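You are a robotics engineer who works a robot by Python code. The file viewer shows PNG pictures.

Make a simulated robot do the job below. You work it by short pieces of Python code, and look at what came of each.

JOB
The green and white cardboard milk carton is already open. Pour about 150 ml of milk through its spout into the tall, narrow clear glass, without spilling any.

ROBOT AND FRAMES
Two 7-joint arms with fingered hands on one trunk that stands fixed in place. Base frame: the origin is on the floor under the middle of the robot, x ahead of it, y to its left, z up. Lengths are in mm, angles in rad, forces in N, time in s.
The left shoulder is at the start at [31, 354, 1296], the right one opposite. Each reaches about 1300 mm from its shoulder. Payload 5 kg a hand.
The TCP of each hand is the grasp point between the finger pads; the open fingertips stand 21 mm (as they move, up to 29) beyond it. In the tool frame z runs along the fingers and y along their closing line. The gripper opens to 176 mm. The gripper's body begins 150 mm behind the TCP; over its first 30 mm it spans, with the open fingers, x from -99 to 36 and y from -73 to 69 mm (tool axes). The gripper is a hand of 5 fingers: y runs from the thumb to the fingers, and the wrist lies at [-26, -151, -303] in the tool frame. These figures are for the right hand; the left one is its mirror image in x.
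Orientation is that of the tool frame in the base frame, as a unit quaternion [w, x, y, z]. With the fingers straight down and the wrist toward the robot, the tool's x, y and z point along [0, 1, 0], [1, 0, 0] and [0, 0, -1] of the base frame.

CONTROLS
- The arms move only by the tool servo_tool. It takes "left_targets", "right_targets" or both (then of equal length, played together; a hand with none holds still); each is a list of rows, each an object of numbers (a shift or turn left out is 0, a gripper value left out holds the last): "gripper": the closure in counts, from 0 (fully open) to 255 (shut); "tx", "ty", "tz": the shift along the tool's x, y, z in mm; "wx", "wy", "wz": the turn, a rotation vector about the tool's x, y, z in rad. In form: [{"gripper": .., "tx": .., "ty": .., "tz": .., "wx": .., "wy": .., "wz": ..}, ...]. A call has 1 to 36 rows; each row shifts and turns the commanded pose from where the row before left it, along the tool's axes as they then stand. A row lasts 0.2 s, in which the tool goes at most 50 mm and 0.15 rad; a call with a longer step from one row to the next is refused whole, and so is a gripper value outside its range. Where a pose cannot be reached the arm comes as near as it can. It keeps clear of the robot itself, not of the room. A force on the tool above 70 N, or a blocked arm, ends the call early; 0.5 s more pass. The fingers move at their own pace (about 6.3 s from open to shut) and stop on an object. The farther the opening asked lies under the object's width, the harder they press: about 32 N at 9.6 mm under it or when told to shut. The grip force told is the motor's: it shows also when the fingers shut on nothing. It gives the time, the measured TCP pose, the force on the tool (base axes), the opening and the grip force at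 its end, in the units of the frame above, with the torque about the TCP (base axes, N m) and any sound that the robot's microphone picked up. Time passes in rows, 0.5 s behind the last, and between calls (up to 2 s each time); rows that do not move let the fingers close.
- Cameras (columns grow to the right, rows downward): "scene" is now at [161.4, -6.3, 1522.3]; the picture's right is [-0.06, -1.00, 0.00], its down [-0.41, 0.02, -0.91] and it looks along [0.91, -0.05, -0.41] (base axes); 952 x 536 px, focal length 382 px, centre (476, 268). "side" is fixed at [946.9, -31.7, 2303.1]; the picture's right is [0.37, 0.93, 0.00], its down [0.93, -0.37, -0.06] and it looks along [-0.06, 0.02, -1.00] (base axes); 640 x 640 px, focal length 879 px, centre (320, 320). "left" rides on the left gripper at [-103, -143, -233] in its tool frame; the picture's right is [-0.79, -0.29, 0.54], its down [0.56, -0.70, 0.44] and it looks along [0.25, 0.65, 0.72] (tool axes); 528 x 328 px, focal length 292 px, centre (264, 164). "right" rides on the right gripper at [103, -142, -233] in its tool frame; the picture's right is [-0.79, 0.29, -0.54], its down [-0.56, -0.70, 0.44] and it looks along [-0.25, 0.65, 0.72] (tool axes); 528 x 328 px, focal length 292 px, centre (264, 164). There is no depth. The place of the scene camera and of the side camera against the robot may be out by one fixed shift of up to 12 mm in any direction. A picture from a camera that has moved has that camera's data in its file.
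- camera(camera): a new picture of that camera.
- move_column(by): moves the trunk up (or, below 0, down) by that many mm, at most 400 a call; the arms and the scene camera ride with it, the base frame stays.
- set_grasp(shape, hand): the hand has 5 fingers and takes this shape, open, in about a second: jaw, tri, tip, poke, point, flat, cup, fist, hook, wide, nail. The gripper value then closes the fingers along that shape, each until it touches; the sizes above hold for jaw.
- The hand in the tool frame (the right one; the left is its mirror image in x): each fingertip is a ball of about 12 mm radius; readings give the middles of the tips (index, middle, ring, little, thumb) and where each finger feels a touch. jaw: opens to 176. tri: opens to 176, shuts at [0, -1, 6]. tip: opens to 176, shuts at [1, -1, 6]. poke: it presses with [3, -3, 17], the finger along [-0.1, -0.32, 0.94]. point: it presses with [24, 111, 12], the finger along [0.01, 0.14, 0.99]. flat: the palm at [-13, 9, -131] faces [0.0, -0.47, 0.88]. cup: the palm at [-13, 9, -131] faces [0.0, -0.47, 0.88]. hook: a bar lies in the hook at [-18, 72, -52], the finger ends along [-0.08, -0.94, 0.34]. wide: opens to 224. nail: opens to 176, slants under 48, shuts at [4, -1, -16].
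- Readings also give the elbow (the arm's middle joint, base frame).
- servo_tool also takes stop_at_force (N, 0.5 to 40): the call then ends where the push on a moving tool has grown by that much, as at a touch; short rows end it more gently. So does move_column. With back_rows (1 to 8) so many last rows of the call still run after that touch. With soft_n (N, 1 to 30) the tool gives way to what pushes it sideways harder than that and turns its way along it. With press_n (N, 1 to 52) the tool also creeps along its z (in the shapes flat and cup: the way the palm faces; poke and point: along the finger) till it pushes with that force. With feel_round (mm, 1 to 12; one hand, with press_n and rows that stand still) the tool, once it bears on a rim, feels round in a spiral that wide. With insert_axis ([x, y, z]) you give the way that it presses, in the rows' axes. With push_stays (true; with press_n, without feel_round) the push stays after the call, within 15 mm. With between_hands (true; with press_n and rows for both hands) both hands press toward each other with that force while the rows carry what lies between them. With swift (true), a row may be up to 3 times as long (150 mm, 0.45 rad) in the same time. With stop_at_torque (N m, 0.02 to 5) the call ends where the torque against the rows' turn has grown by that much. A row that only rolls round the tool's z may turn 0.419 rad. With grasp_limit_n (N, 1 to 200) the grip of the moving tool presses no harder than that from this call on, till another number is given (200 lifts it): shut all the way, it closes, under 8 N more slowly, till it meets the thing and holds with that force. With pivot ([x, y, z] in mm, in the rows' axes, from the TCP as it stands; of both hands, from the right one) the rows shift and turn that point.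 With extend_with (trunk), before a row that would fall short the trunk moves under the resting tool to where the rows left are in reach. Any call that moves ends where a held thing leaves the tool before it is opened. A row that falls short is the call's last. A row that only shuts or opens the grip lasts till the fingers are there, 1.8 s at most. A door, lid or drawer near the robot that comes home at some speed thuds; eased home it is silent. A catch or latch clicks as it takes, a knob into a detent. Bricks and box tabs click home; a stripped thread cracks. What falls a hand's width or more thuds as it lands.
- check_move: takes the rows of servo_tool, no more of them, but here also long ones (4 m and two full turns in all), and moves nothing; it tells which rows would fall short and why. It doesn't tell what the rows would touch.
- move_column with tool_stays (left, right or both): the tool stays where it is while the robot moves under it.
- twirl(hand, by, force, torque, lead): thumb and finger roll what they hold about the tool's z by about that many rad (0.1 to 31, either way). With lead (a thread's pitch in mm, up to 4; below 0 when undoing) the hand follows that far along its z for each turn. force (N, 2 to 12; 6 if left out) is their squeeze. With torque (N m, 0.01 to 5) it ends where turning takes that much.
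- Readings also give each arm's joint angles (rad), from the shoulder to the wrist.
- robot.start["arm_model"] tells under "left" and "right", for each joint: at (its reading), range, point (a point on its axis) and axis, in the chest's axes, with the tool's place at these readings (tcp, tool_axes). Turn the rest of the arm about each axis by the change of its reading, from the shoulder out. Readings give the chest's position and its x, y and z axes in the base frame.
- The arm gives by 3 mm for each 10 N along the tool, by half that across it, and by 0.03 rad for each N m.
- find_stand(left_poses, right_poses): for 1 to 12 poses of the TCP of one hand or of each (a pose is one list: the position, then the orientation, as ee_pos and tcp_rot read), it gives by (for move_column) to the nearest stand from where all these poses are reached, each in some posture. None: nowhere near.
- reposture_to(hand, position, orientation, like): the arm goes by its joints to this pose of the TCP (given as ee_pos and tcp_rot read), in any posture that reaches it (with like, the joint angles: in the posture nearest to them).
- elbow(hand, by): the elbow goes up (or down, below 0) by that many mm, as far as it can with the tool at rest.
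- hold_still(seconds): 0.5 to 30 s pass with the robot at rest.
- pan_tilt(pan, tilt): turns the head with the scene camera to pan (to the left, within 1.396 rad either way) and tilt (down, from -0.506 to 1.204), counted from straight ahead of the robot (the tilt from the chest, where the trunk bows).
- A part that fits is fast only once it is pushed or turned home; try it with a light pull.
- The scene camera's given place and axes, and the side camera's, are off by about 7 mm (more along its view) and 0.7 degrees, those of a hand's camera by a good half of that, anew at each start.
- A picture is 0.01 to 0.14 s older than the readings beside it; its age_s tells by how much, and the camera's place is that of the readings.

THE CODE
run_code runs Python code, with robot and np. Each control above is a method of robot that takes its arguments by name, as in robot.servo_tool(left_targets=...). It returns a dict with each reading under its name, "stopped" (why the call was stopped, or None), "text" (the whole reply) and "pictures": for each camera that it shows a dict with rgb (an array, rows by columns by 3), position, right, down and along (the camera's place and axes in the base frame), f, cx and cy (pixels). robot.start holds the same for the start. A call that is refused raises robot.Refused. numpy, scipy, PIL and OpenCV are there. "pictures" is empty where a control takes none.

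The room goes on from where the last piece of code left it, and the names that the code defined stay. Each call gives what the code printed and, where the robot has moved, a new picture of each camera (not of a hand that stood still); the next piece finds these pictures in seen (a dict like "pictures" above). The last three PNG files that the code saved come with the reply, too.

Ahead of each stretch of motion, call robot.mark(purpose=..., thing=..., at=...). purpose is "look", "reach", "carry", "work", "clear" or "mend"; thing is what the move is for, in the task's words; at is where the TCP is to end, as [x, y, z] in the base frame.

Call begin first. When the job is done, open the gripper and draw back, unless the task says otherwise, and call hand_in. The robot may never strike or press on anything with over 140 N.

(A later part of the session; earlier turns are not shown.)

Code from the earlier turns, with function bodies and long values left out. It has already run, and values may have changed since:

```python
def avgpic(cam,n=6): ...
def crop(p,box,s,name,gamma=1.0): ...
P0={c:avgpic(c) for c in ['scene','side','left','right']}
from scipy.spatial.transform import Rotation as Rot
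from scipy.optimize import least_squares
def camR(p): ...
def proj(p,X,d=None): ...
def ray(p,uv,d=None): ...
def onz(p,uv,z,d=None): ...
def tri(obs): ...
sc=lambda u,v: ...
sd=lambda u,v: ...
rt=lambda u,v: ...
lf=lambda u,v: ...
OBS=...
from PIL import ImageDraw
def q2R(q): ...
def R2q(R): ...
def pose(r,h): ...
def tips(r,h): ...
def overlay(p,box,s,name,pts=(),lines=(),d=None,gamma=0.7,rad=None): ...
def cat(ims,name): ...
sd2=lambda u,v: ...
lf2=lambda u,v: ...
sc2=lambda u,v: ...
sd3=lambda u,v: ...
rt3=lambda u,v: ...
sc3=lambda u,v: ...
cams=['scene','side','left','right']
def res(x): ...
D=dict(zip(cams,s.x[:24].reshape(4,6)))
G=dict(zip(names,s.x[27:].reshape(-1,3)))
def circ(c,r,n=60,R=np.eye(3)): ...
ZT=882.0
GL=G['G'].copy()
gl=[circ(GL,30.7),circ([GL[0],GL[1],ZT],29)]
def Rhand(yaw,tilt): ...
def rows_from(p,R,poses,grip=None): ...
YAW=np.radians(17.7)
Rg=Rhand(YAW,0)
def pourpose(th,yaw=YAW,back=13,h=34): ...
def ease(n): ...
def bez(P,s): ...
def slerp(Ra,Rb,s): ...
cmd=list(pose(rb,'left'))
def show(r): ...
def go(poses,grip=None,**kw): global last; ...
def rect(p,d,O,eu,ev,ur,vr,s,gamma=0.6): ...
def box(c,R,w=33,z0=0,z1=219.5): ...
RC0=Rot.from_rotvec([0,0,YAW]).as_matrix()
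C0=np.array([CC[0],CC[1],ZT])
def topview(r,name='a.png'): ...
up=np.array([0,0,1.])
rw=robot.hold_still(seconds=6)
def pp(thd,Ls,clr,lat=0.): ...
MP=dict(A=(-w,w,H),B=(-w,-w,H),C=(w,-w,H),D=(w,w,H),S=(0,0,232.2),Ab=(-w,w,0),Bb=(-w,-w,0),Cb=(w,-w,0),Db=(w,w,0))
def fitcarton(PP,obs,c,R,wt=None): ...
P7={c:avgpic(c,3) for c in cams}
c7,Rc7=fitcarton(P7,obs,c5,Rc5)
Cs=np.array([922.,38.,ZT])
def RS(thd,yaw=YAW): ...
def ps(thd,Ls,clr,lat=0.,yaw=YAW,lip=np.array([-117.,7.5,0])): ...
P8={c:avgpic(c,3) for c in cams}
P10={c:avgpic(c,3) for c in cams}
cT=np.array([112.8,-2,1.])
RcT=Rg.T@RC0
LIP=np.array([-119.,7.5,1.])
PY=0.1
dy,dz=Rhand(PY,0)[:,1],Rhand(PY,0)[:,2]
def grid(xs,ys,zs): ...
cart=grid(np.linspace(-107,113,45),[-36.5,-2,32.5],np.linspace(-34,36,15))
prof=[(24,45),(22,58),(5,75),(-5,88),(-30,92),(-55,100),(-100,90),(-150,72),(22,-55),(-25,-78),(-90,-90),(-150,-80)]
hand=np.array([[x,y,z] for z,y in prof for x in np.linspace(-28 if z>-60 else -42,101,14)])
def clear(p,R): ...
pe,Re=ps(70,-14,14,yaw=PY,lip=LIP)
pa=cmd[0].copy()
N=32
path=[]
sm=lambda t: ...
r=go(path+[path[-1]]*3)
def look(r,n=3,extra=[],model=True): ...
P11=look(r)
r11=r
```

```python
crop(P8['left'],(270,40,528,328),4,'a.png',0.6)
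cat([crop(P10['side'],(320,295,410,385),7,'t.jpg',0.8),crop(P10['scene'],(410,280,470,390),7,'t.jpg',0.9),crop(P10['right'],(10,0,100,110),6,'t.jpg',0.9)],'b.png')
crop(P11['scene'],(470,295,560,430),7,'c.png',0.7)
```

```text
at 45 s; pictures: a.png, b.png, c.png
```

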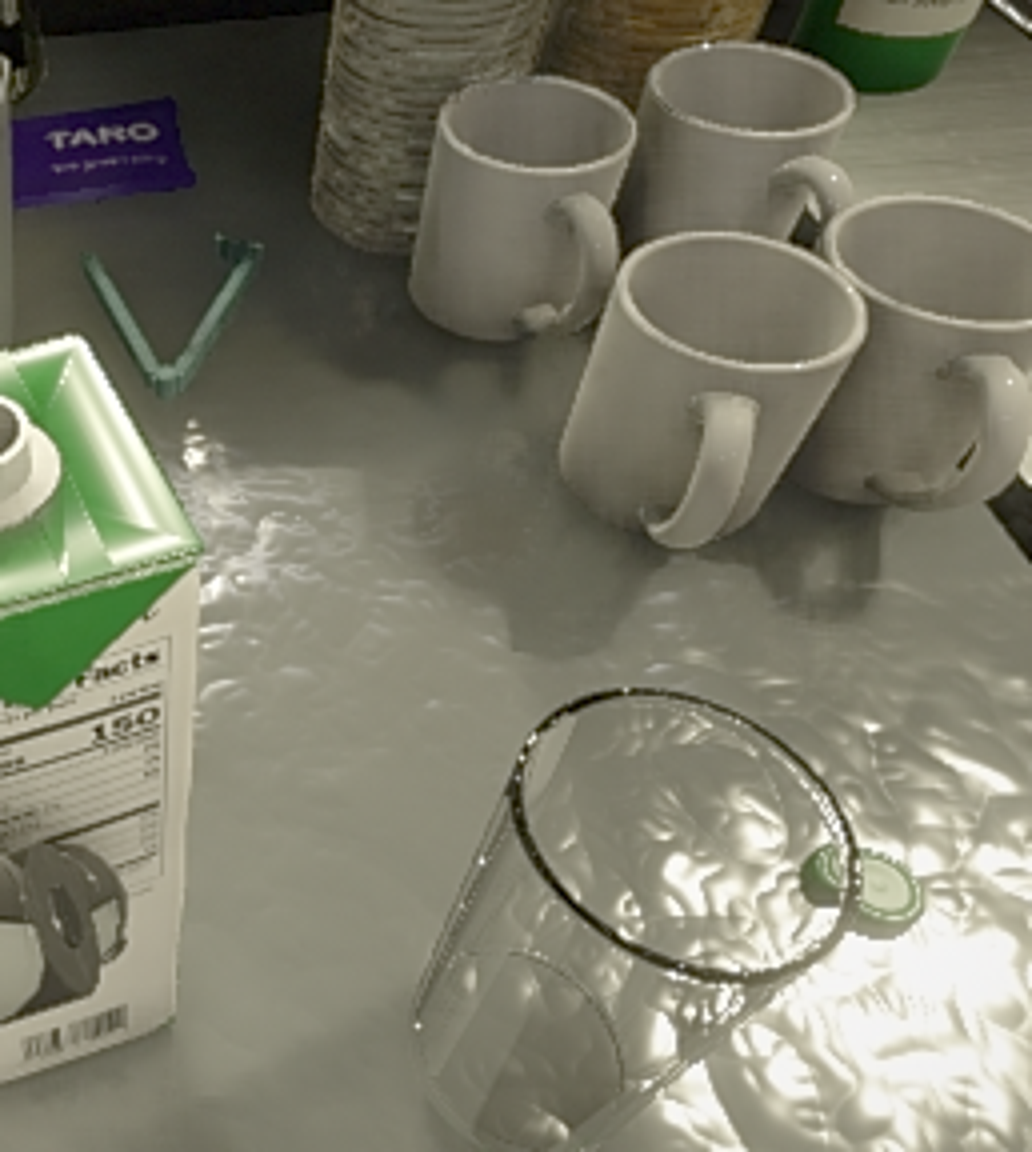

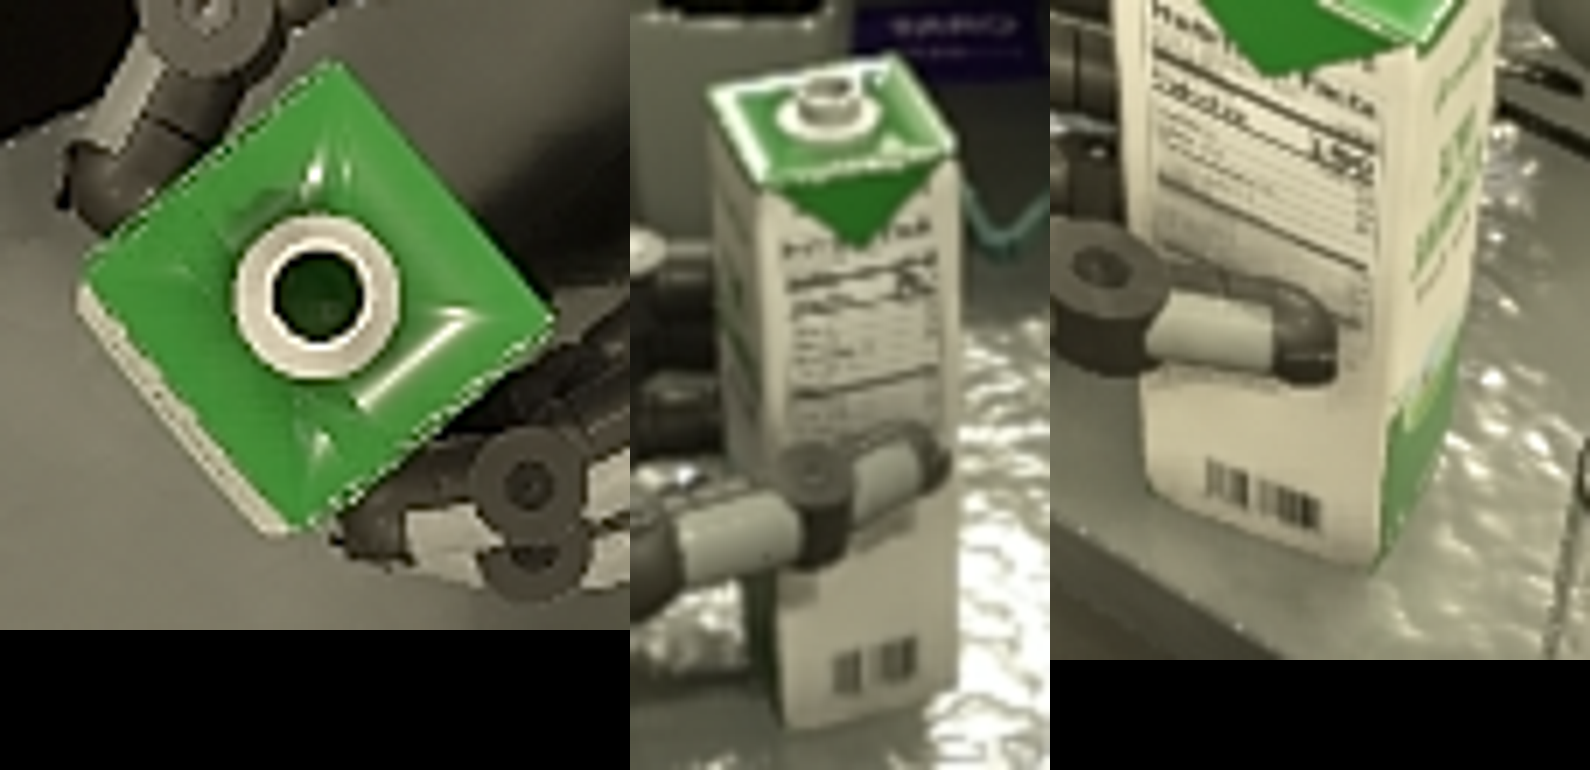

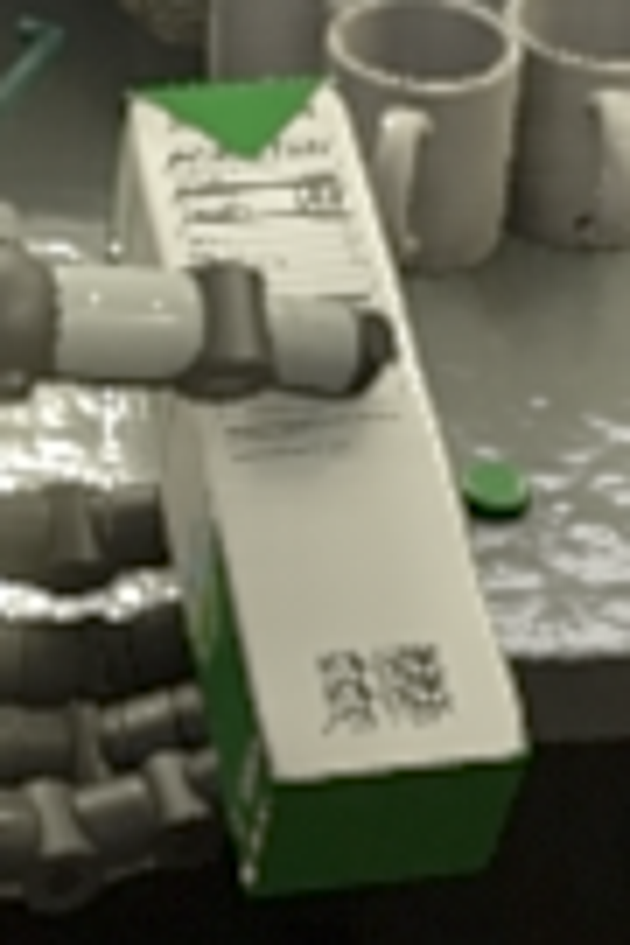

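```python
PS={0:P0,7:P7,8:P8,10:P10,11:P11}
def cv(u0,v0,s,pts,ox=0):
    f=lambda p:np.array([u0+(p[0]-ox)/s,v0+p[1]/s])
    return {k:f(p) for k,p in pts.items()} if isinstance(pts,dict) else [f(p) for p in pts]
stat={k:[(0,c,np.array(uv)) for c,uv in o.items()] for k,o in OBS.items() if k not in MP and k!='G'}
for t,o in [(7,cv(270,0,4,dict(cap=(760,802),mug1=(626,292),mug2=(834,221),mug3=(454,146),clip1=(70,331),clip2=(143,434)))),
            (8,cv(270,40,4,dict(cap=(876,886),mug1=(741,298),mug3=(537,123),clip1=(85,255),clip2=(167,375)))),
            (11,cv(230,0,5,dict(mug1=(1061,216),mug2=(1097,380))))]:
    for k,uv in o.items(): stat[k].append((t,'left',uv))
cob={0:{c:{k:np.array(OBS[k][c]) for k in MP if k in OBS and c in OBS[k]} for c in cams},
7:dict(left=cv(180,110,5,dict(D=(172,170),A=(252,480),B=(697,352),C=(551,76),S=(404,201),Ab=(420,1003),Bb=(672,925))),scene=cv(380,270,7,dict(B=(682,210),C=(612,118),Ab=(365,838),Bb=(550,828)))),
10:dict(left=cv(140,110,5,dict(D=(955,40),A=(1160,312),B=(1264,470),S=(1171,214),Ab=(98,982))),side=cv(320,295,7,dict(A=(334,58),B=(80,273),C=(297,533),D=(556,320),S=(317,296))),
 scene=cv(410,280,7,dict(A=(757,185),B=(960,150),C=(894,52),D=(706,87),S=(826,88),Ab=(782,727)),630),right=cv(10,0,6,dict(B=(1420,52),Ab=(1146,487),Bb=(1374,568)),1050)),
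11:dict(left=cv(230,0,5,dict(D=(497,589),A=(695,846),B=(808,1008),S=(711,759))),side=cv(160,185,5,dict(A=(568,672),B=(345,778),C=(402,851),D=(609,749),S=(501,796),Ab=(250,52),Bb=(55,151))),
 right=cv(0,30,5,dict(A=(1215,89),B=(1424,216),Bb=(955,881),Cb=(1017,890)),750),scene=cv(470,295,7,dict(A=(129,90),B=(331,76),Ab=(273,781),Bb=(531,753),Cb=(487,868),Db=(250,897))))}
rim=[(7,'left',cv(270,0,4,[(327,760),(362,686),(410,661),(455,657),(520,677),(570,725),(584,770),(572,812),(530,852),(470,867),(400,852),(348,812)])),
(8,'left',cv(270,40,4,[(515,790),(535,735),(580,701),(640,692),(740,719),(820,786),(853,860),(838,932),(790,968),(730,977),(640,951),(560,888)])),
(11,'left',cv(230,0,5,[(429,630),(447,560),(490,492),(535,452),(575,433),(630,449),(655,490),(658,540),(645,600),(610,668)])),
(0,'side',cv(200,310,6,[(268,275),(524,275),(396,403),(396,147),(305,365),(487,365)])),
(0,'right',cv(80,0,8,[(147,640),(200,565),(270,552),(400,602),(461,700),(420,770),(330,785),(210,735)])),
(0,'scene',cv(455,265,8,[(247,515),(463,515),(355,457),(355,573)]))]
sn=list(stat); views=[(t,c) for t in PS for c in cams if c!='side']
def unpack(x):
    i=0; o={}
    for k,n in [('D',24),('sh',3),('X',3*len(sn)),('cp',24),('dim',3),('g',4),('j',6*len(views))]: o[k]=x[i:i+n]; i+=n
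    return o
p11,R11=pose(r11,'left')
cini={0:(C0,RC0),7:(c7,Rc7),10:(Cs,RC0),11:(p11+R11@cT,R11@RcT)}
def res2(x):
    o=unpack(x); DD=o['D'].reshape(4,6); J=o['j'].reshape(-1,6); r=[]
    dd=lambda t,c:DD[cams.index(c)]+(J[views.index((t,c))] if c!='side' else 0)
    X=o['X'].reshape(-1,3)
    for i,k in enumerate(sn):
        for t,c,uv in stat[k]: r+=list((proj(PS[t][c],X[i],dd(t,c))-uv)/0.5)
    w_,H_,S_=o['dim']
    for i,t in enumerate(cob):
        v=o['cp'][6*i:6*i+6]; c0=cini[t][0]+v[:3]; R=cini[t][1]@Rot.from_rotvec(v[3:]).as_matrix()
        for c,pts in cob[t].items():
            M=np.array([[np.sign(MP[k][0])*w_,np.sign(MP[k][1])*w_,S_ if k=='S' else H_*(MP[k][2]>0)] for k in pts])
            r+=list(((proj(PS[t][c],c0+M@R.T,dd(t,c))-np.array(list(pts.values())))/0.6).ravel())
        if t in(0,10): r+=[v[3]/0.001,v[4]/0.001,(c0[2]-X[sn.index('cc')][2])/0.5]
    g=o['g']
    for t,c,pts in rim:
        U=proj(PS[t][c],circ(g[:3],g[3],240),dd(t,c))
        for uv in pts:
            i=np.argmin(((U[:-1]-uv)**2).sum(1)); e=U[i+1]-U[i]; e=e/np.linalg.norm(e); q=uv-U[i]; r.append((e[0]*q[1]-e[1]*q[0])/0.6)
    for j,c in enumerate(cams):
        if j<2: r+=list((DD[j,:3]-camR(P0[c]).T@o['sh'])/np.array([3.5,3.5,6]))+list(DD[j,3:]/0.007)
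        else: r+=list(DD[j,:3]/np.array([2,2,3.5]))+list(DD[j,3:]/0.0045)
    r+=list(o['sh']/5)+list((J/np.array([.4,.4,.4,.001,.001,.001])).ravel())
    return np.array(r)
x0=np.r_[np.concatenate([D[c] for c in cams]),0,0,0,np.concatenate([G[k] for k in sn]),np.zeros(24),33,219.5,232,GL,30.7,np.zeros(6*len(views))]
s2=least_squares(res2,x0,x_scale='jac',loss='soft_l1',max_nfev=25); o=unpack(s2.x)
print(s2.cost,len(s2.fun)-len(s2.x),np.abs(s2.fun).max(),o['sh'],o['dim'],o['g'])
D=dict(zip(cams,o['D'].reshape(4,6)))
for c in cams: print(c,np.round(D[c][:3],1),np.round(np.degrees(D[c][3:]),2))
CP={t:(cini[t][0]+o['cp'][6*i:6*i+3],cini[t][1]@Rot.from_rotvec(o['cp'][6*i+3:6*i+6]).as_matrix()) for i,t in enumerate(cob)}
print({t:np.round(v[0],1) for t,v in CP.items()})
c11,Rc11=CP[11]; GL2=o['g'][:3]
l=c11+Rc11@[9,0,o['dim'][2]]-GL2; print('lip',l@dy,l@dz,l[2],'tilt',np.degrees(np.arccos(Rc11[2,2])),'yaw',np.arctan2(Rc11[1,2],Rc11[0,2]))
print('in tool',R11.T@(c11-p11),np.degrees(Rot.from_matrix(R11.T@Rc11@RcT.T).as_rotvec()),R11.T@(l+GL2-p11))
```

```text
72.10987326972193 245 3.0196612947493406 [-2.48986252  4.31199357 -1.71002762] [ 32.63708273 219.91410614 231.59796437] [ 884.651217   -100.06380196 1028.61036123   30.97708478]
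scene [ -5.2   3.  -17.4] [-0.57  0.14 -0.56]
side [ 3.8 -3.2  6.4] [ 0.14 -0.58 -0.15]
left [0.9 0.4 0.9] [-0.48 -0.16  0.43]
right [-0.2 -0.4 -5.5] [-0.24  0.06 -0.11]
{0: array([994.5, -71.8, 880.9]), 7: array([836.8,  34.1, 924. ]), 10: array([914.8,  38.7, 880.8]), 11: array([ 652. , -121.2, 1005.8])}
lip -11.916973414194137 -1.776721388128854 44.81204985284853 tilt 70.82406964644335 yaw 0.09915519723201628
in tool [114.08403268  -2.15415085  -3.79944114] [ 1.28115369 -0.15530452 -0.79744003] [-117.36567666   10.07273905   -4.18970638]
at 45 s; pictures: none, as the robot has not moved
```

```python
cT=R11.T@(c11-p11); RcT=R11.T@Rc11
ZT=880.8; GL=GL2.copy(); gl=[circ(GL,31),circ([GL[0],GL[1],ZT],29.5)]
LIPc=cmd[1].T@(l+GL2-p11); off=cmd[0]-p11
def PO(th,Ls=-14,clr=7.5,lat=0.):
    R=RS(th-0.8,PY); t=np.radians(th)
    Lh=(clr+24.5+max(0,np.cos(t))*(32+Ls))/np.sin(t)
    return GL+Ls*dy+lat*dz+Lh*up-R@LIPc+off,R
print(PO(70.8,-11.9,11.2,-1.8)[0],cmd[0])
robot.mark(purpose='work',thing='pour milk from the carton into the tall glass',at=PO(87)[0].tolist())
ths=[71.5,73,74.8,76.5,78,79.2,80.1,80.8,81.4,81.9,82.3,82.7,83]
poses=[PO(t,-11.9-2.1*sm((i+1)/7),11.2-3.7*sm((i+1)/8),-1.8*(1-sm((i+1)/7))) for i,t in enumerate(ths)]
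r=go(poses); show(r)
LOG=[]
def look2(r,lev=()):
    PP={c:avgpic(c,2) for c in ['left','side','right']}; LOG.append((r,PP))
    L=[circ([GL[0],GL[1],z],29.2) for z in lev]
    overlay(PP['left'],(230,30,410,200),6,'a.png',lines=L,d=D['left'],gamma=0.8)
    cat([overlay(PP['side'],(225,305,305,390),7,'t.jpg',d=D['side']),overlay(PP['right'],(70,50,170,170),5,'t.jpg',d=D['right'],gamma=0.9)],'b.png')
    return PP
P12=look2(r)
```

```text
[ 761.96781943 -114.32060987 1042.75065047] [ 761.9532548  -114.3454667  1042.76041499]
t 48.0 err [-2.1 -0.7 -1.2] [-0.17  0.05  0.  ] stopped None
{'stopped': None, 'clock': 48.0, 'left_ee_pos': [754.1, -117.4, 1055.9], 'left_tcp_rot': [0.083, 0.013, 0.708, -0.701], 'left_force': [-0.3, -1.1, -7.3], 'left_torque': [0.0, -0.05, 0.05], 'left_width': 59.5, 'left_gripper_force': 31.8, 'left_fingertips': [[-10.2, 41.8, 7.0], [20.0, 41.8, 7.1], [48.0, 40.7, 1.1], [74.5, 40.0, -21.9], [-0.8, -45.5, 4.7]], 'left_touch': [[-11.5, 33.4, 6.4], [19.4, 32.8, 5.7], [48.0, 30.3, 1.1], [73.7, 30.4, -21.9], [-0.2, -34.9, 4.4]], 'left_joint angles': [0.789, 0.229, -0.604, 1.791, 1.138, -1.379, 2.536], 'left_elbow': [385.9, 443.7, 953.5], "left joints allow a turn about the tool's z of": [6.283, -1.047], 'chest position': [30.2, -0.6, 1297.6]}
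at 51 s; pictures: scene, left, side, a.png, b.png
```

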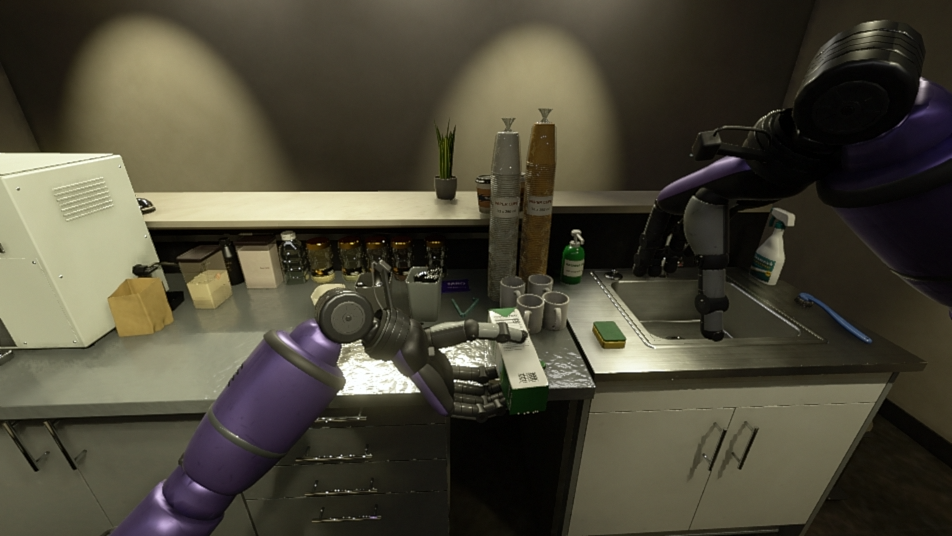

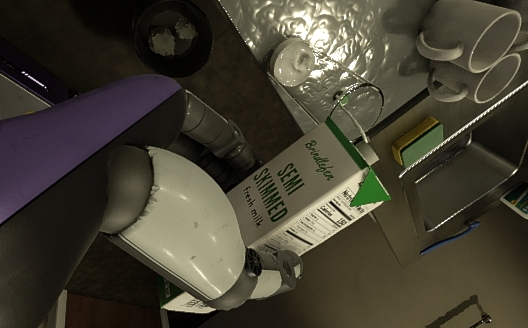

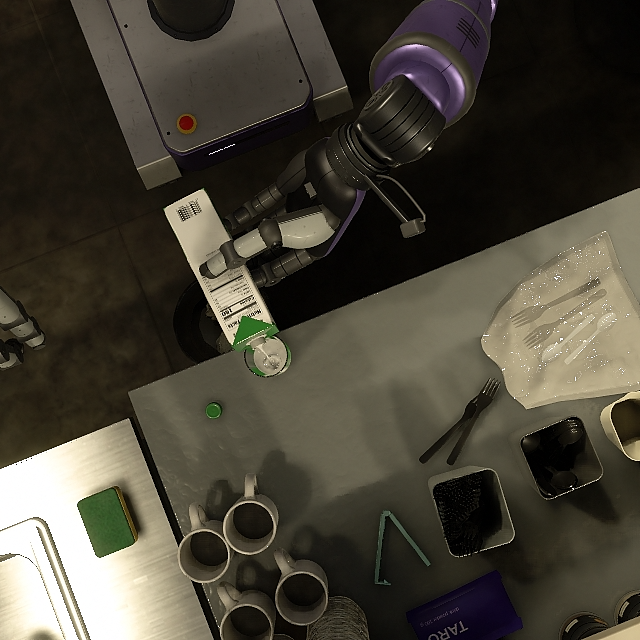

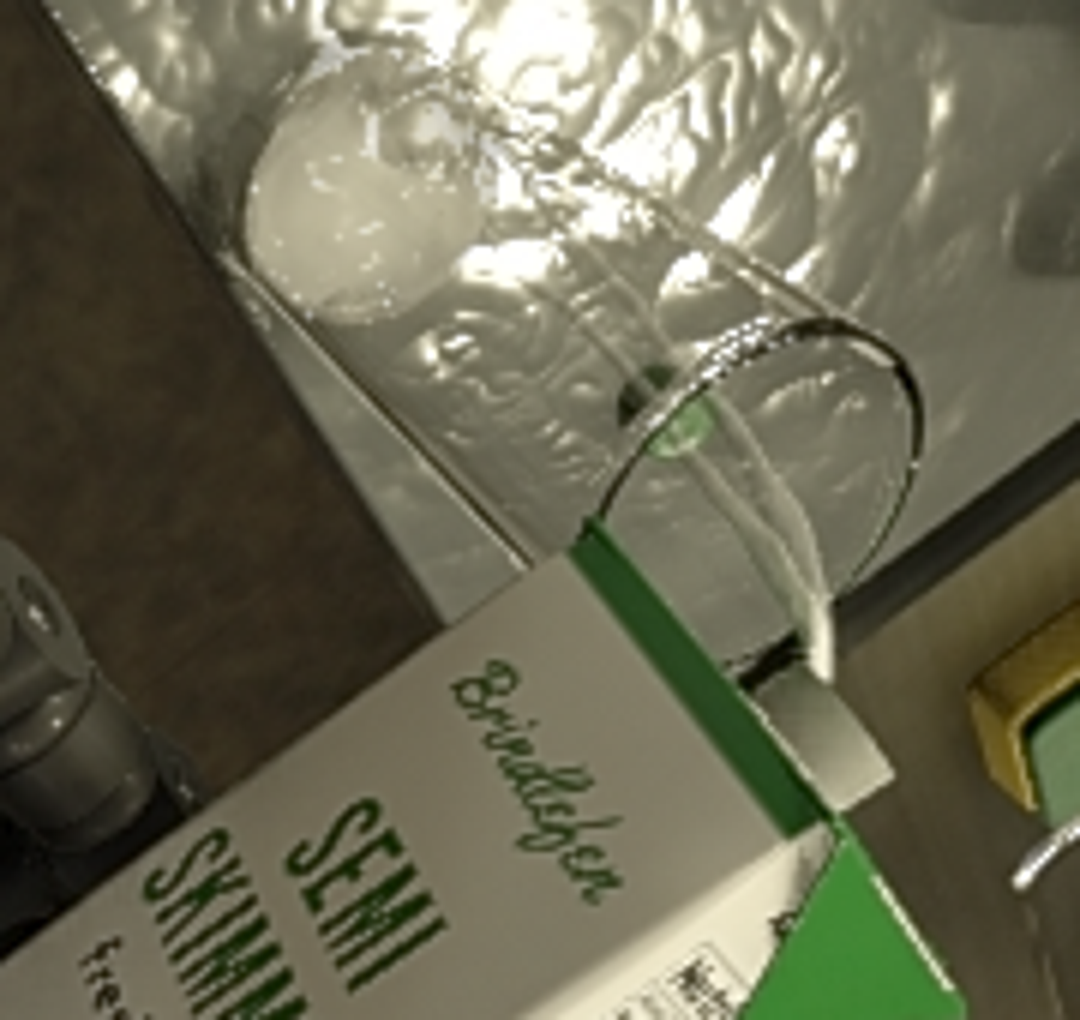

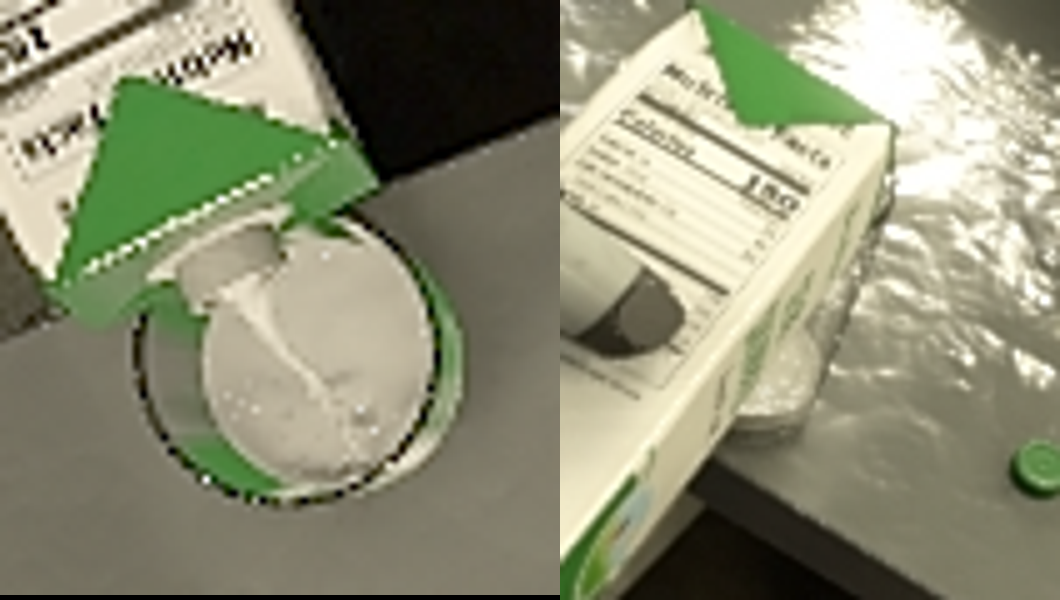

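```python
def gview(pic,name=None,cam='left',levs=range(0,100,10),s=5,marks=True):
    c,_=ray(pic,(0,0),D[cam]); O=np.array([GL[0],GL[1],ZT+60]); a=O-c; a/=np.linalg.norm(a)
    eu=np.cross(a,up); eu/=np.linalg.norm(eu); ev=np.cross(a,eu)
    im=rect(pic,D[cam],O,eu,ev,(-50,50),(-110,70),s,0.9); dr=ImageDraw.Draw(im)
    def to(X):
        v=X-c; X2=c+v*((O-c)@a)/(v@a)[...,None]; return np.stack([((X2-O)@eu+50)*s,((X2-O)@ev+110)*s],-1)
    n=-np.array([a[0],a[1],0]); n/=np.linalg.norm(n)
    if marks:
      for h in levs:
        for sg,col,t in[(1,(255,0,0),np.linspace(-0.15,0.0,5)),(-1,(0,90,255),np.linspace(0,0.15,5))]:
            u=to(np.array([GL[0],GL[1],ZT+h])+29.3*(sg*np.cos(t)[:,None]*n+np.sin(t)[:,None]*eu))
            dr.line([tuple(x) for x in u],fill=col); dr.text((u[0,0]-16,u[0,1]-5) if sg>0 else (u[-1,0]+3,u[-1,1]-5),str(h),fill=col)
    if name: im.save(name)
    return im
S12=dict(seen)
cat([gview(P11['left']),gview(P12['left']),gview(S12['left'])],'a.png')
```

```text
at 51 s; pictures: a.png
```

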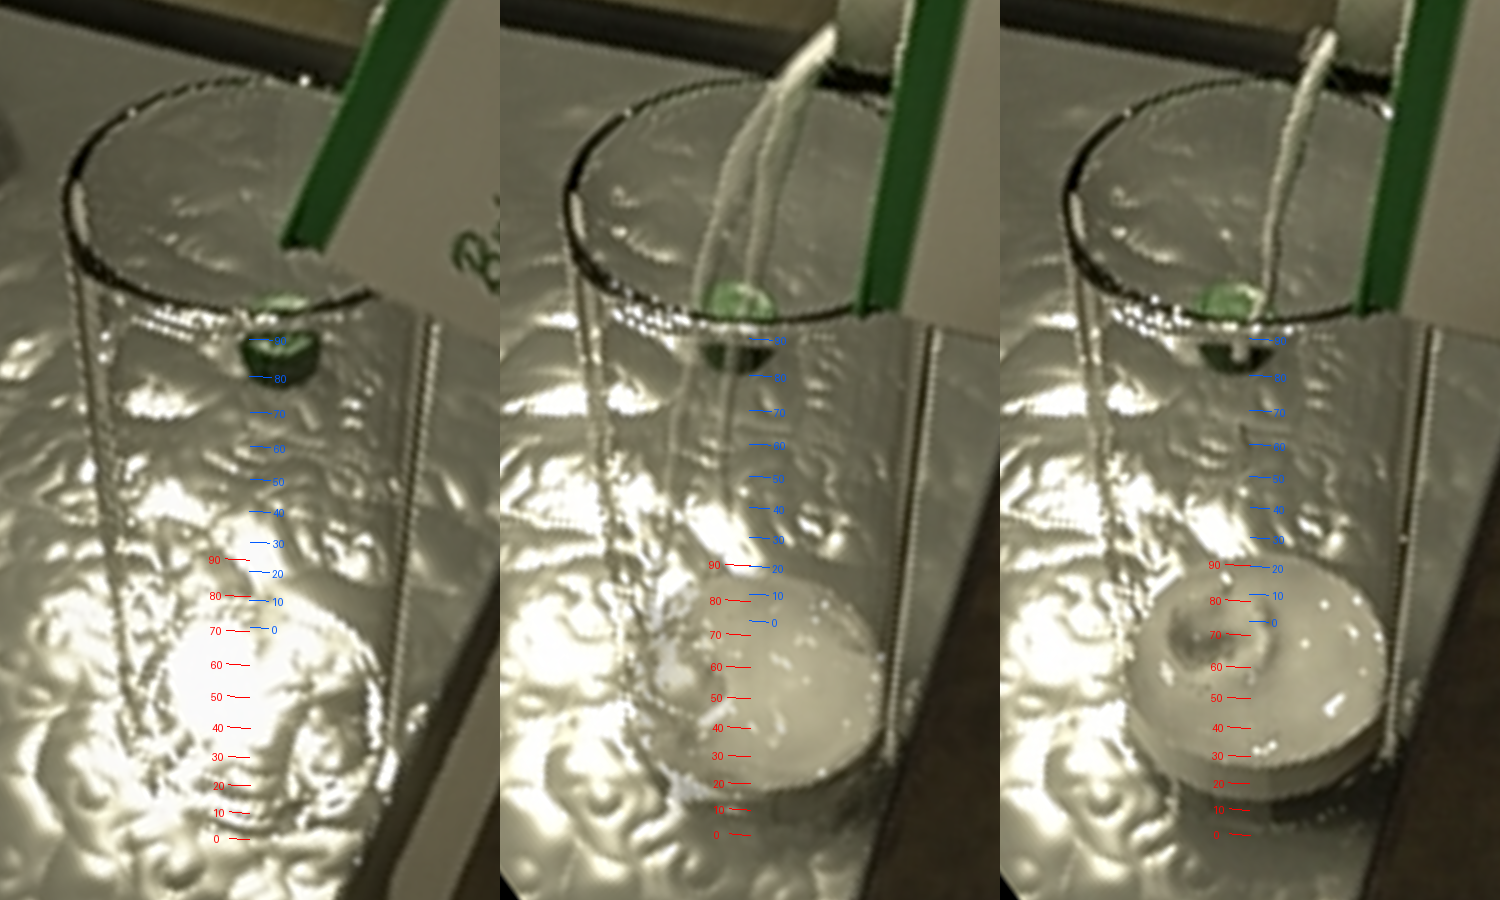

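```python
ths=83+3.0*np.array([.06,.15,.26,.37,.46,.54,.61,.67,.73,.79,.85,.9,.95,1])
r=go([PO(t) for t in ths]); show(r)
rc=robot.camera(camera='left'); Q13=rc['pictures']['left']; print({k:v for k,v in rc.items() if k!='pictures'},Q13['age_s'])
gview(Q13,'a.png')
```

```text
t 56.5 err [-0.9 -1.2  0.6] [-0.15  0.14  0.16] stopped None
{'stopped': None, 'clock': 56.5, 'left_ee_pos': [755.1, -117.9, 1062.8], 'left_tcp_rot': [0.065, -0.004, 0.708, -0.703], 'left_force': [0.2, 0.3, -6.0], 'left_torque': [0.01, -0.02, 0.0], 'left_width': 59.5, 'left_gripper_force': 32.3, 'left_fingertips': [[-10.2, 41.8, 7.0], [20.0, 41.8, 7.1], [48.0, 40.7, 1.1], [74.5, 40.0, -21.9], [-1.7, -44.9, 6.0]], 'left_touch': [[-11.0, 33.2, 7.2], [18.6, 31.9, 6.8], [48.0, 31.0, 0.4], [74.3, 30.5, -21.3], [-0.8, -35.4, 4.8]], 'left_joint angles': [0.803, 0.22, -0.595, 1.773, 1.168, -1.407, 2.567], 'left_elbow': [391.6, 441.7, 959.6], "left joints allow a turn about the tool's z of": [6.283, -1.571], 'chest position': [30.2, -0.6, 1297.6]}
{'stopped': None, 'text': 'taken', 'taken': ''} 0.042
at 57 s; pictures: scene, left, side, a.png
```

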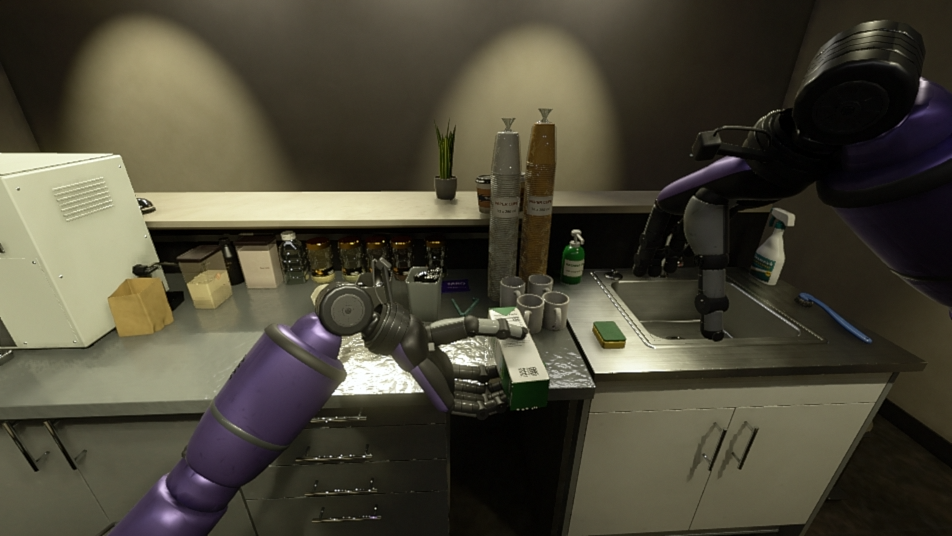

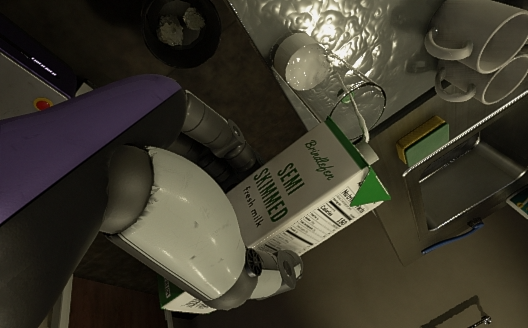

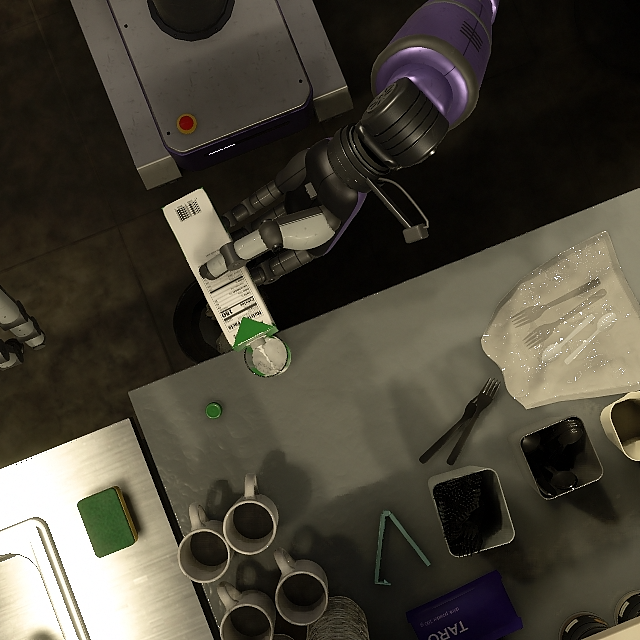

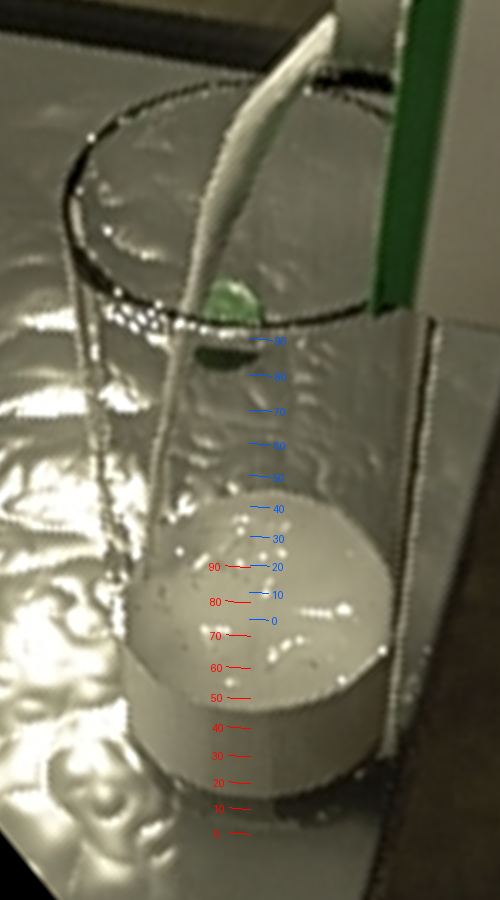

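```python
from scipy.ndimage import map_coordinates
rin=lambda h:27.8+(h-13.5)*2.2/134
def vol(h): return np.pi/3*(h-13.5)*(rin(13.5)**2+rin(13.5)*rin(h)+rin(h)**2)/1000
def level(pic,lo=20,hi=95):
    g=np.asarray(pic['rgb'],np.float32).mean(2); c,_=ray(pic,(0,0),D['left'])
    n=c-GL; n[2]=0; n/=np.linalg.norm(n); e=np.cross(n,up)
    t=np.linspace(-0.8,0.8,25); hs=np.arange(lo-3,hi+3.1,0.5); out=[]
    for sg in(1,-1):
        d=sg*np.cos(t)[:,None]*n+np.sin(t)[:,None]*e
        X=np.array([GL[0],GL[1],ZT])+hs[:,None,None]*up+rin(hs)[:,None,None]*d[None]
        uv=proj(pic,X,D['left'])-0.5; I=map_coordinates(g,[uv[...,1],uv[...,0]],order=1)
        sc_=np.median(sg*(I[6:]-I[:-6]),1); k=np.argmax(sc_); out+=[float(hs[k+3]),round(float(sc_[k]),1)]
    return out
S13=dict(seen)
import time
for p in [S12['left'],Q13,S13['left']]:
    t0=time.time(); lv=level(p); print(lv,vol((lv[0]+lv[2])/2),time.time()-t0,p['age_s'])
print([(h,round(vol(h))) for h in(68,70,72,73,74,76)])
def simu(par,sched,T):
    th0,C=par; V=0; out=[]
    for t in np.arange(45.4,T,0.02):
        th=np.interp(t-0.25,*sched); h=max(0,(30.6*(th-th0)-V)/14.5); V+=C*h*h*0.02; out.append((t,V,C*h*h))
    return np.array(out)
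sch=([45.4,46.4,46.8,47.2,48.0,53.6,54.6,56.4,70],[70.8,78,80.1,81.4,83,83,84.4,86,86])
f=least_squares(lambda p:np.interp([48.3,50.9,56.6],*simu(p,sch,57).T[:2])-[8,29,78],[80,0.25]); print(f.x,f.fun)
print(np.round(simu(f.x,sch,66)[530::25],1))
Lm=[circ([GL[0],GL[1],ZT+h],rin(h)) for h in(13.5,45)]
cat([gview(S13['left']),overlay(Q13,(255,15,395,135),7,'t.jpg',lines=Lm,d=D['left'])],'a.png')
```

```text
[24.5, 37.9, 27.5, 31.6] 30.573950756045488 0.010025262832641602 0.025
[44.5, 45.5, 47.0, 40.1] 79.80212987679498 0.0038127899169921875 0.042
[46.5, 41.8, 49.5, 27.8] 85.48248777471598 0.0038089752197265625 0.022
[(68, 137), (70, 142), (72, 147), (73, 150), (74, 152), (76, 157)]
[79.97801708  0.34122607] [-1.08681781  0.64870834 -0.17600851]
[[ 56.   67.6  16. ]
 [ 56.5  76.   17.7]
 [ 57.   84.7  16.2]
 [ 57.5  92.2  13.8]
 [ 58.   98.6  12. ]
 [ 58.5 104.2  10.5]
 [ 59.  109.1   9.2]
 [ 59.5 113.4   8.2]
 [ 60.  117.3   7.3]
 [ 60.5 120.7   6.6]
 [ 61.  123.9   5.9]
 [ 61.5 126.7   5.4]
 [ 62.  129.3   4.9]
 [ 62.5 131.6   4.5]
 [ 63.  133.8   4.2]
 [ 63.5 135.8   3.8]
 [ 64.  137.6   3.5]
 [ 64.5 139.3   3.3]
 [ 65.  140.9   3.1]
 [ 65.5 142.4   2.9]]
at 57 s; pictures: a.png
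```

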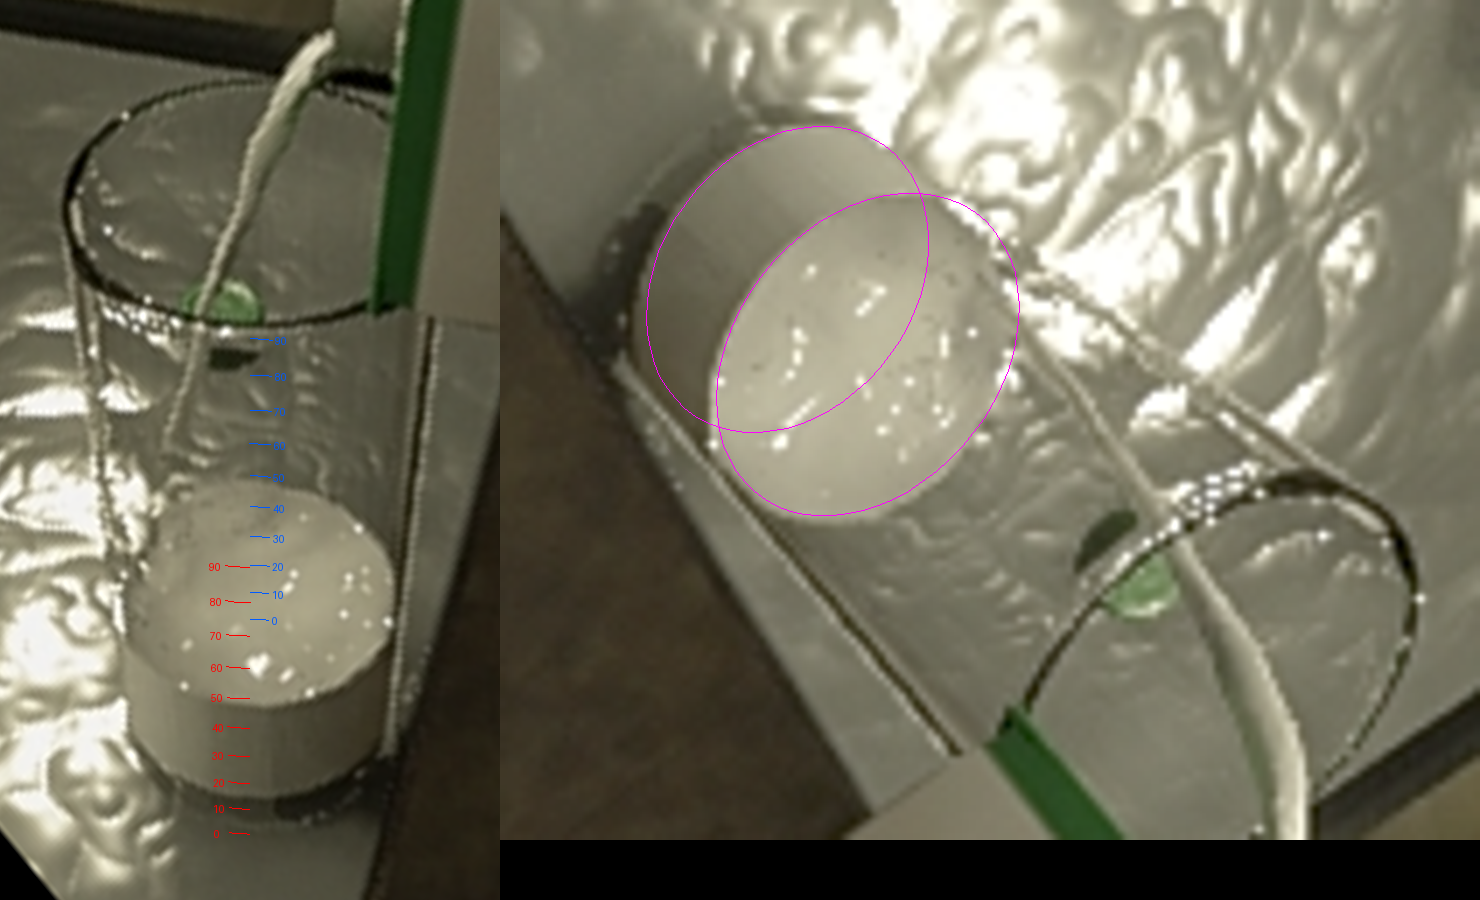

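```python
rin=lambda h:28.5+(h-13.5)*1.5/134
def vol(h): return np.pi/3*(h-14)*(rin(14)**2+rin(14)*rin(h)+rin(h)**2)/1000
PL=[]
def poll():
    p=robot.camera(camera='left')['pictures']['left']; lv=level(p,45,95); PL.append((p,lv))
    return (lv[0]+lv[2])/2 if abs(lv[0]-lv[2])<4 else lv[0]+0.5
th=86.0
try:
    h=poll()
    if h<63:
        go([PO(t) for t in(86.15,86.3,86.45,86.6)]); th=86.6; h=poll()
    n=0
    while h<68.4 and n<14: h=poll(); n+=1
finally:
    back=[1.5,4,7,10,12.5,14.5,15.7,16.2]
    r=go([PO(th-b,-14,7.5+4.5*b/16.2) for b in back]+[PO(th-16.2,-14,12)]*8)
show(r); print([l_ for _,l_ in PL])
P14={c:avgpic(c,2) for c in ['left','side','right']}; r14=r
lv=level(P14['left'],45,95); print(lv,vol((lv[0]+lv[2])/2))
cat([gview(PL[0][0]),gview(PL[-1][0]),gview(P14['left'])],'a.png')
```

```text
t 61.4 err [-1.2 -1.6  1.6] [-0.19  0.14  0.11] stopped None
t 67.7 err [-1.4 -0.1  0.8] [ 0.11 -0.05 -0.19] stopped None
{'stopped': None, 'clock': 67.7, 'left_ee_pos': [758.9, -116.4, 1043.1], 'left_tcp_rot': [0.159, 0.089, 0.701, -0.69], 'left_force': [0.2, -0.1, -5.0], 'left_mean force': [-0.05, 0.28, -5.51], 'left_torque': [-0.01, -0.19, -0.02], 'left_width': 59.5, 'left_gripper_force': 31.5, 'left_fingertips': [[-10.2, 41.8, 7.0], [20.0, 41.8, 7.1], [48.0, 40.7, 1.1], [74.5, 40.0, -21.9], [-0.9, -45.2, 4.7]], 'left_touch': [[-11.7, 33.2, 7.5], [18.2, 31.5, 6.3], [48.2, 31.6, 1.4], [74.6, 29.8, -22.1], [-0.8, -34.7, 5.2]], 'left_joint angles': [0.731, 0.257, -0.632, 1.847, 1.009, -1.257, 2.409], 'left_elbow': [363.0, 458.6, 934.8], "left joints allow a turn about the tool's z of": [6.283, -1.92], 'chest position': [30.1, -0.6, 1297.6]}
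[[58.0, 34.0, 59.0, 34.0], [63.5, 53.7, 63.0, 44.7], [64.0, 59.3, 64.0, 35.3], [64.5, 55.0, 66.0, 36.3], [66.5, 53.1, 66.5, 36.9], [67.0, 46.2, 68.5, 36.4], [68.0, 51.0, 68.5, 32.7], [69.5, 64.1, 69.5, 51.2]]
[67.5, 35.5, 67.0, 57.5] 138.7968705478367
at 68 s; pictures: scene, left, side, a.png
```

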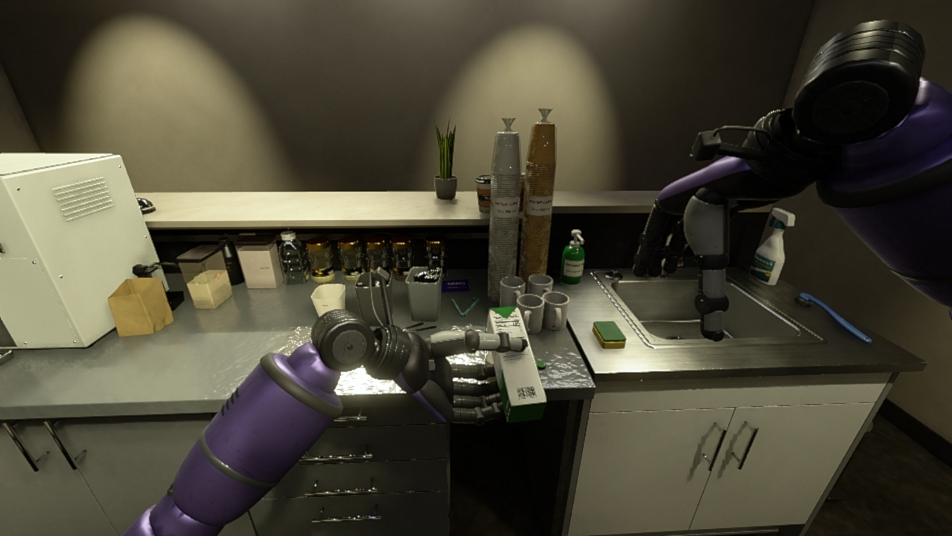

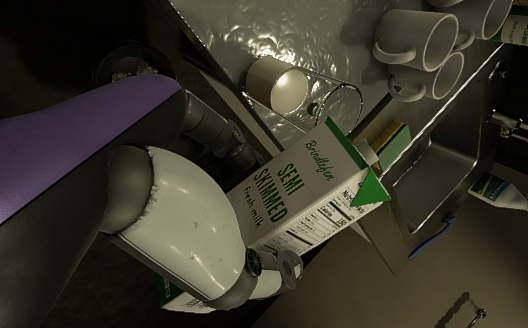

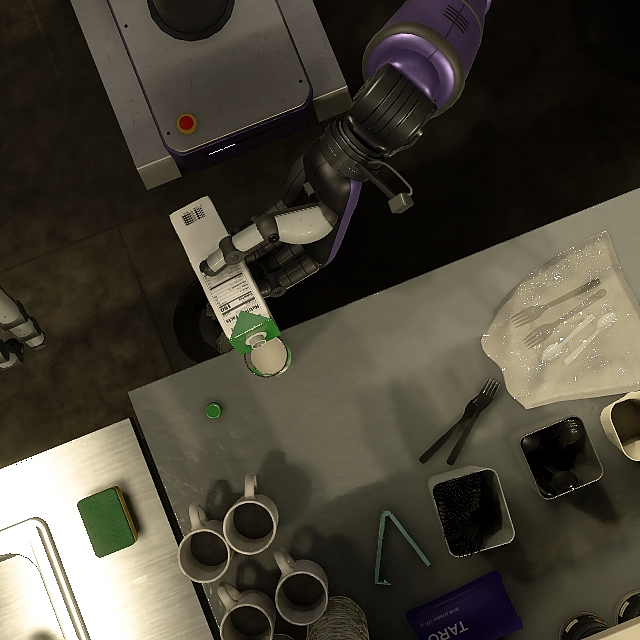

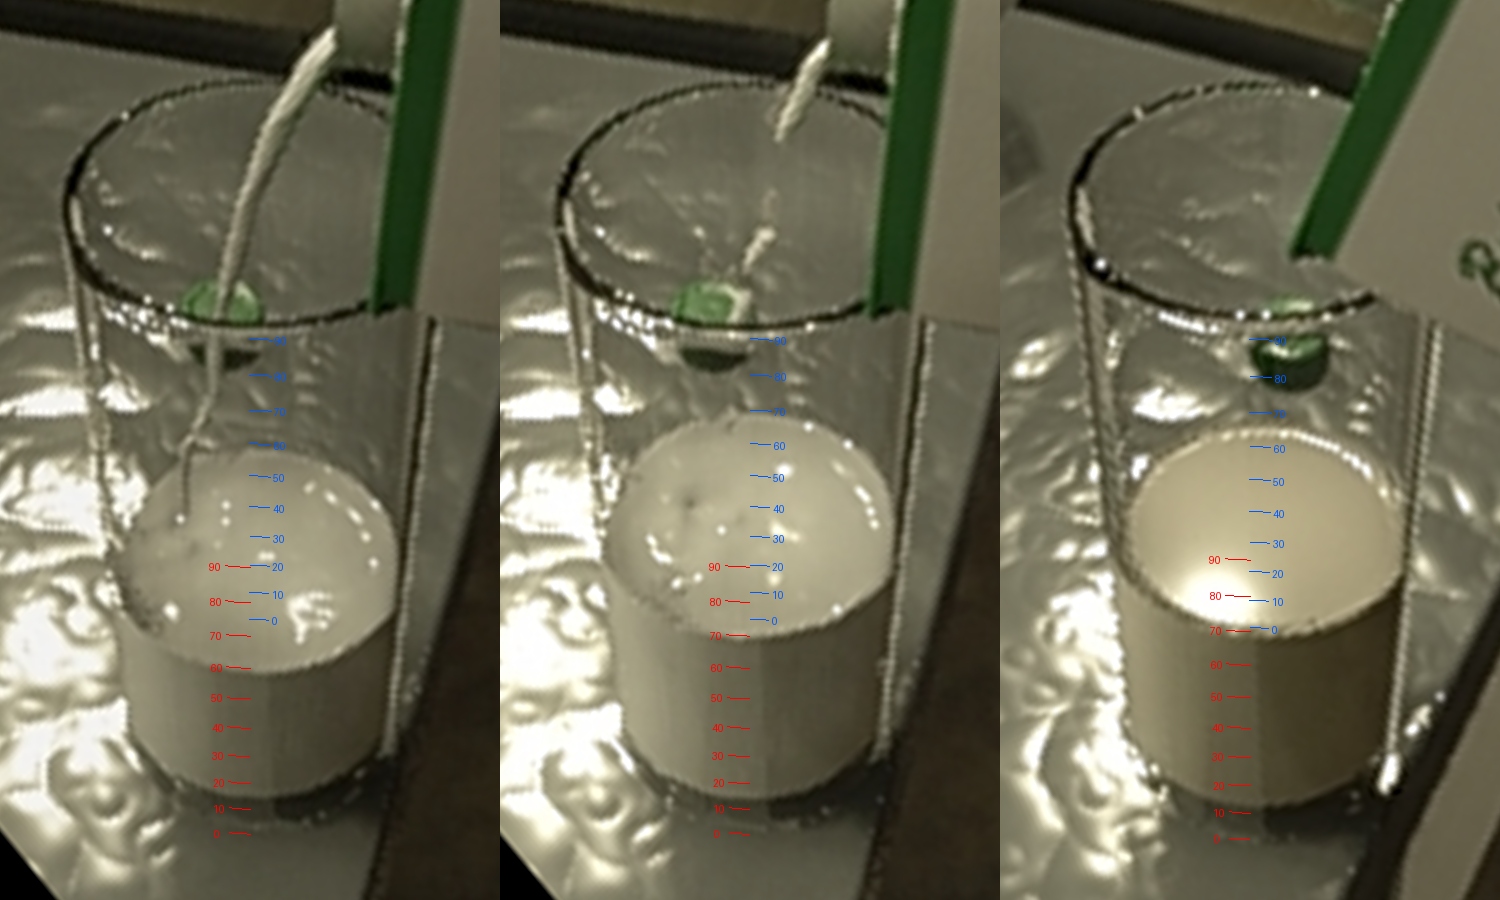

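```python
rw2=robot.hold_still(seconds=8); print(rw2['left_mean force'],rw2['right_mean force'],rw['left_mean force'],rw['right_mean force'])
P15={c:avgpic(c,6) for c in ['left','side','right']}
print(level(P15['left'],45,95),level(P15['left'],5,25),[level(p,5,25)[0] for p,_ in PL])
crop(P15['left'],(235,45,370,135),10,'a.png',0.8)
cat([gview(P15['left'],marks=False),crop(P15['side'],(235,325,300,390),12,'t.jpg',0.9)],'b.png')
```

```text
[0.03, -0.05, -5.22] [0.05, -0.02, 0.03] [-0.1, -0.11, -6.68] [0.06, 0.06, 0.01]
[67.5, 32.4, 67.0, 51.2] [12.5, 20.4, 18.5, 5.5] [13.5, 13.0, 12.5, 12.5, 12.5, 13.0, 12.5, 12.5]
at 76 s; pictures: scene, side, a.png, b.png
```

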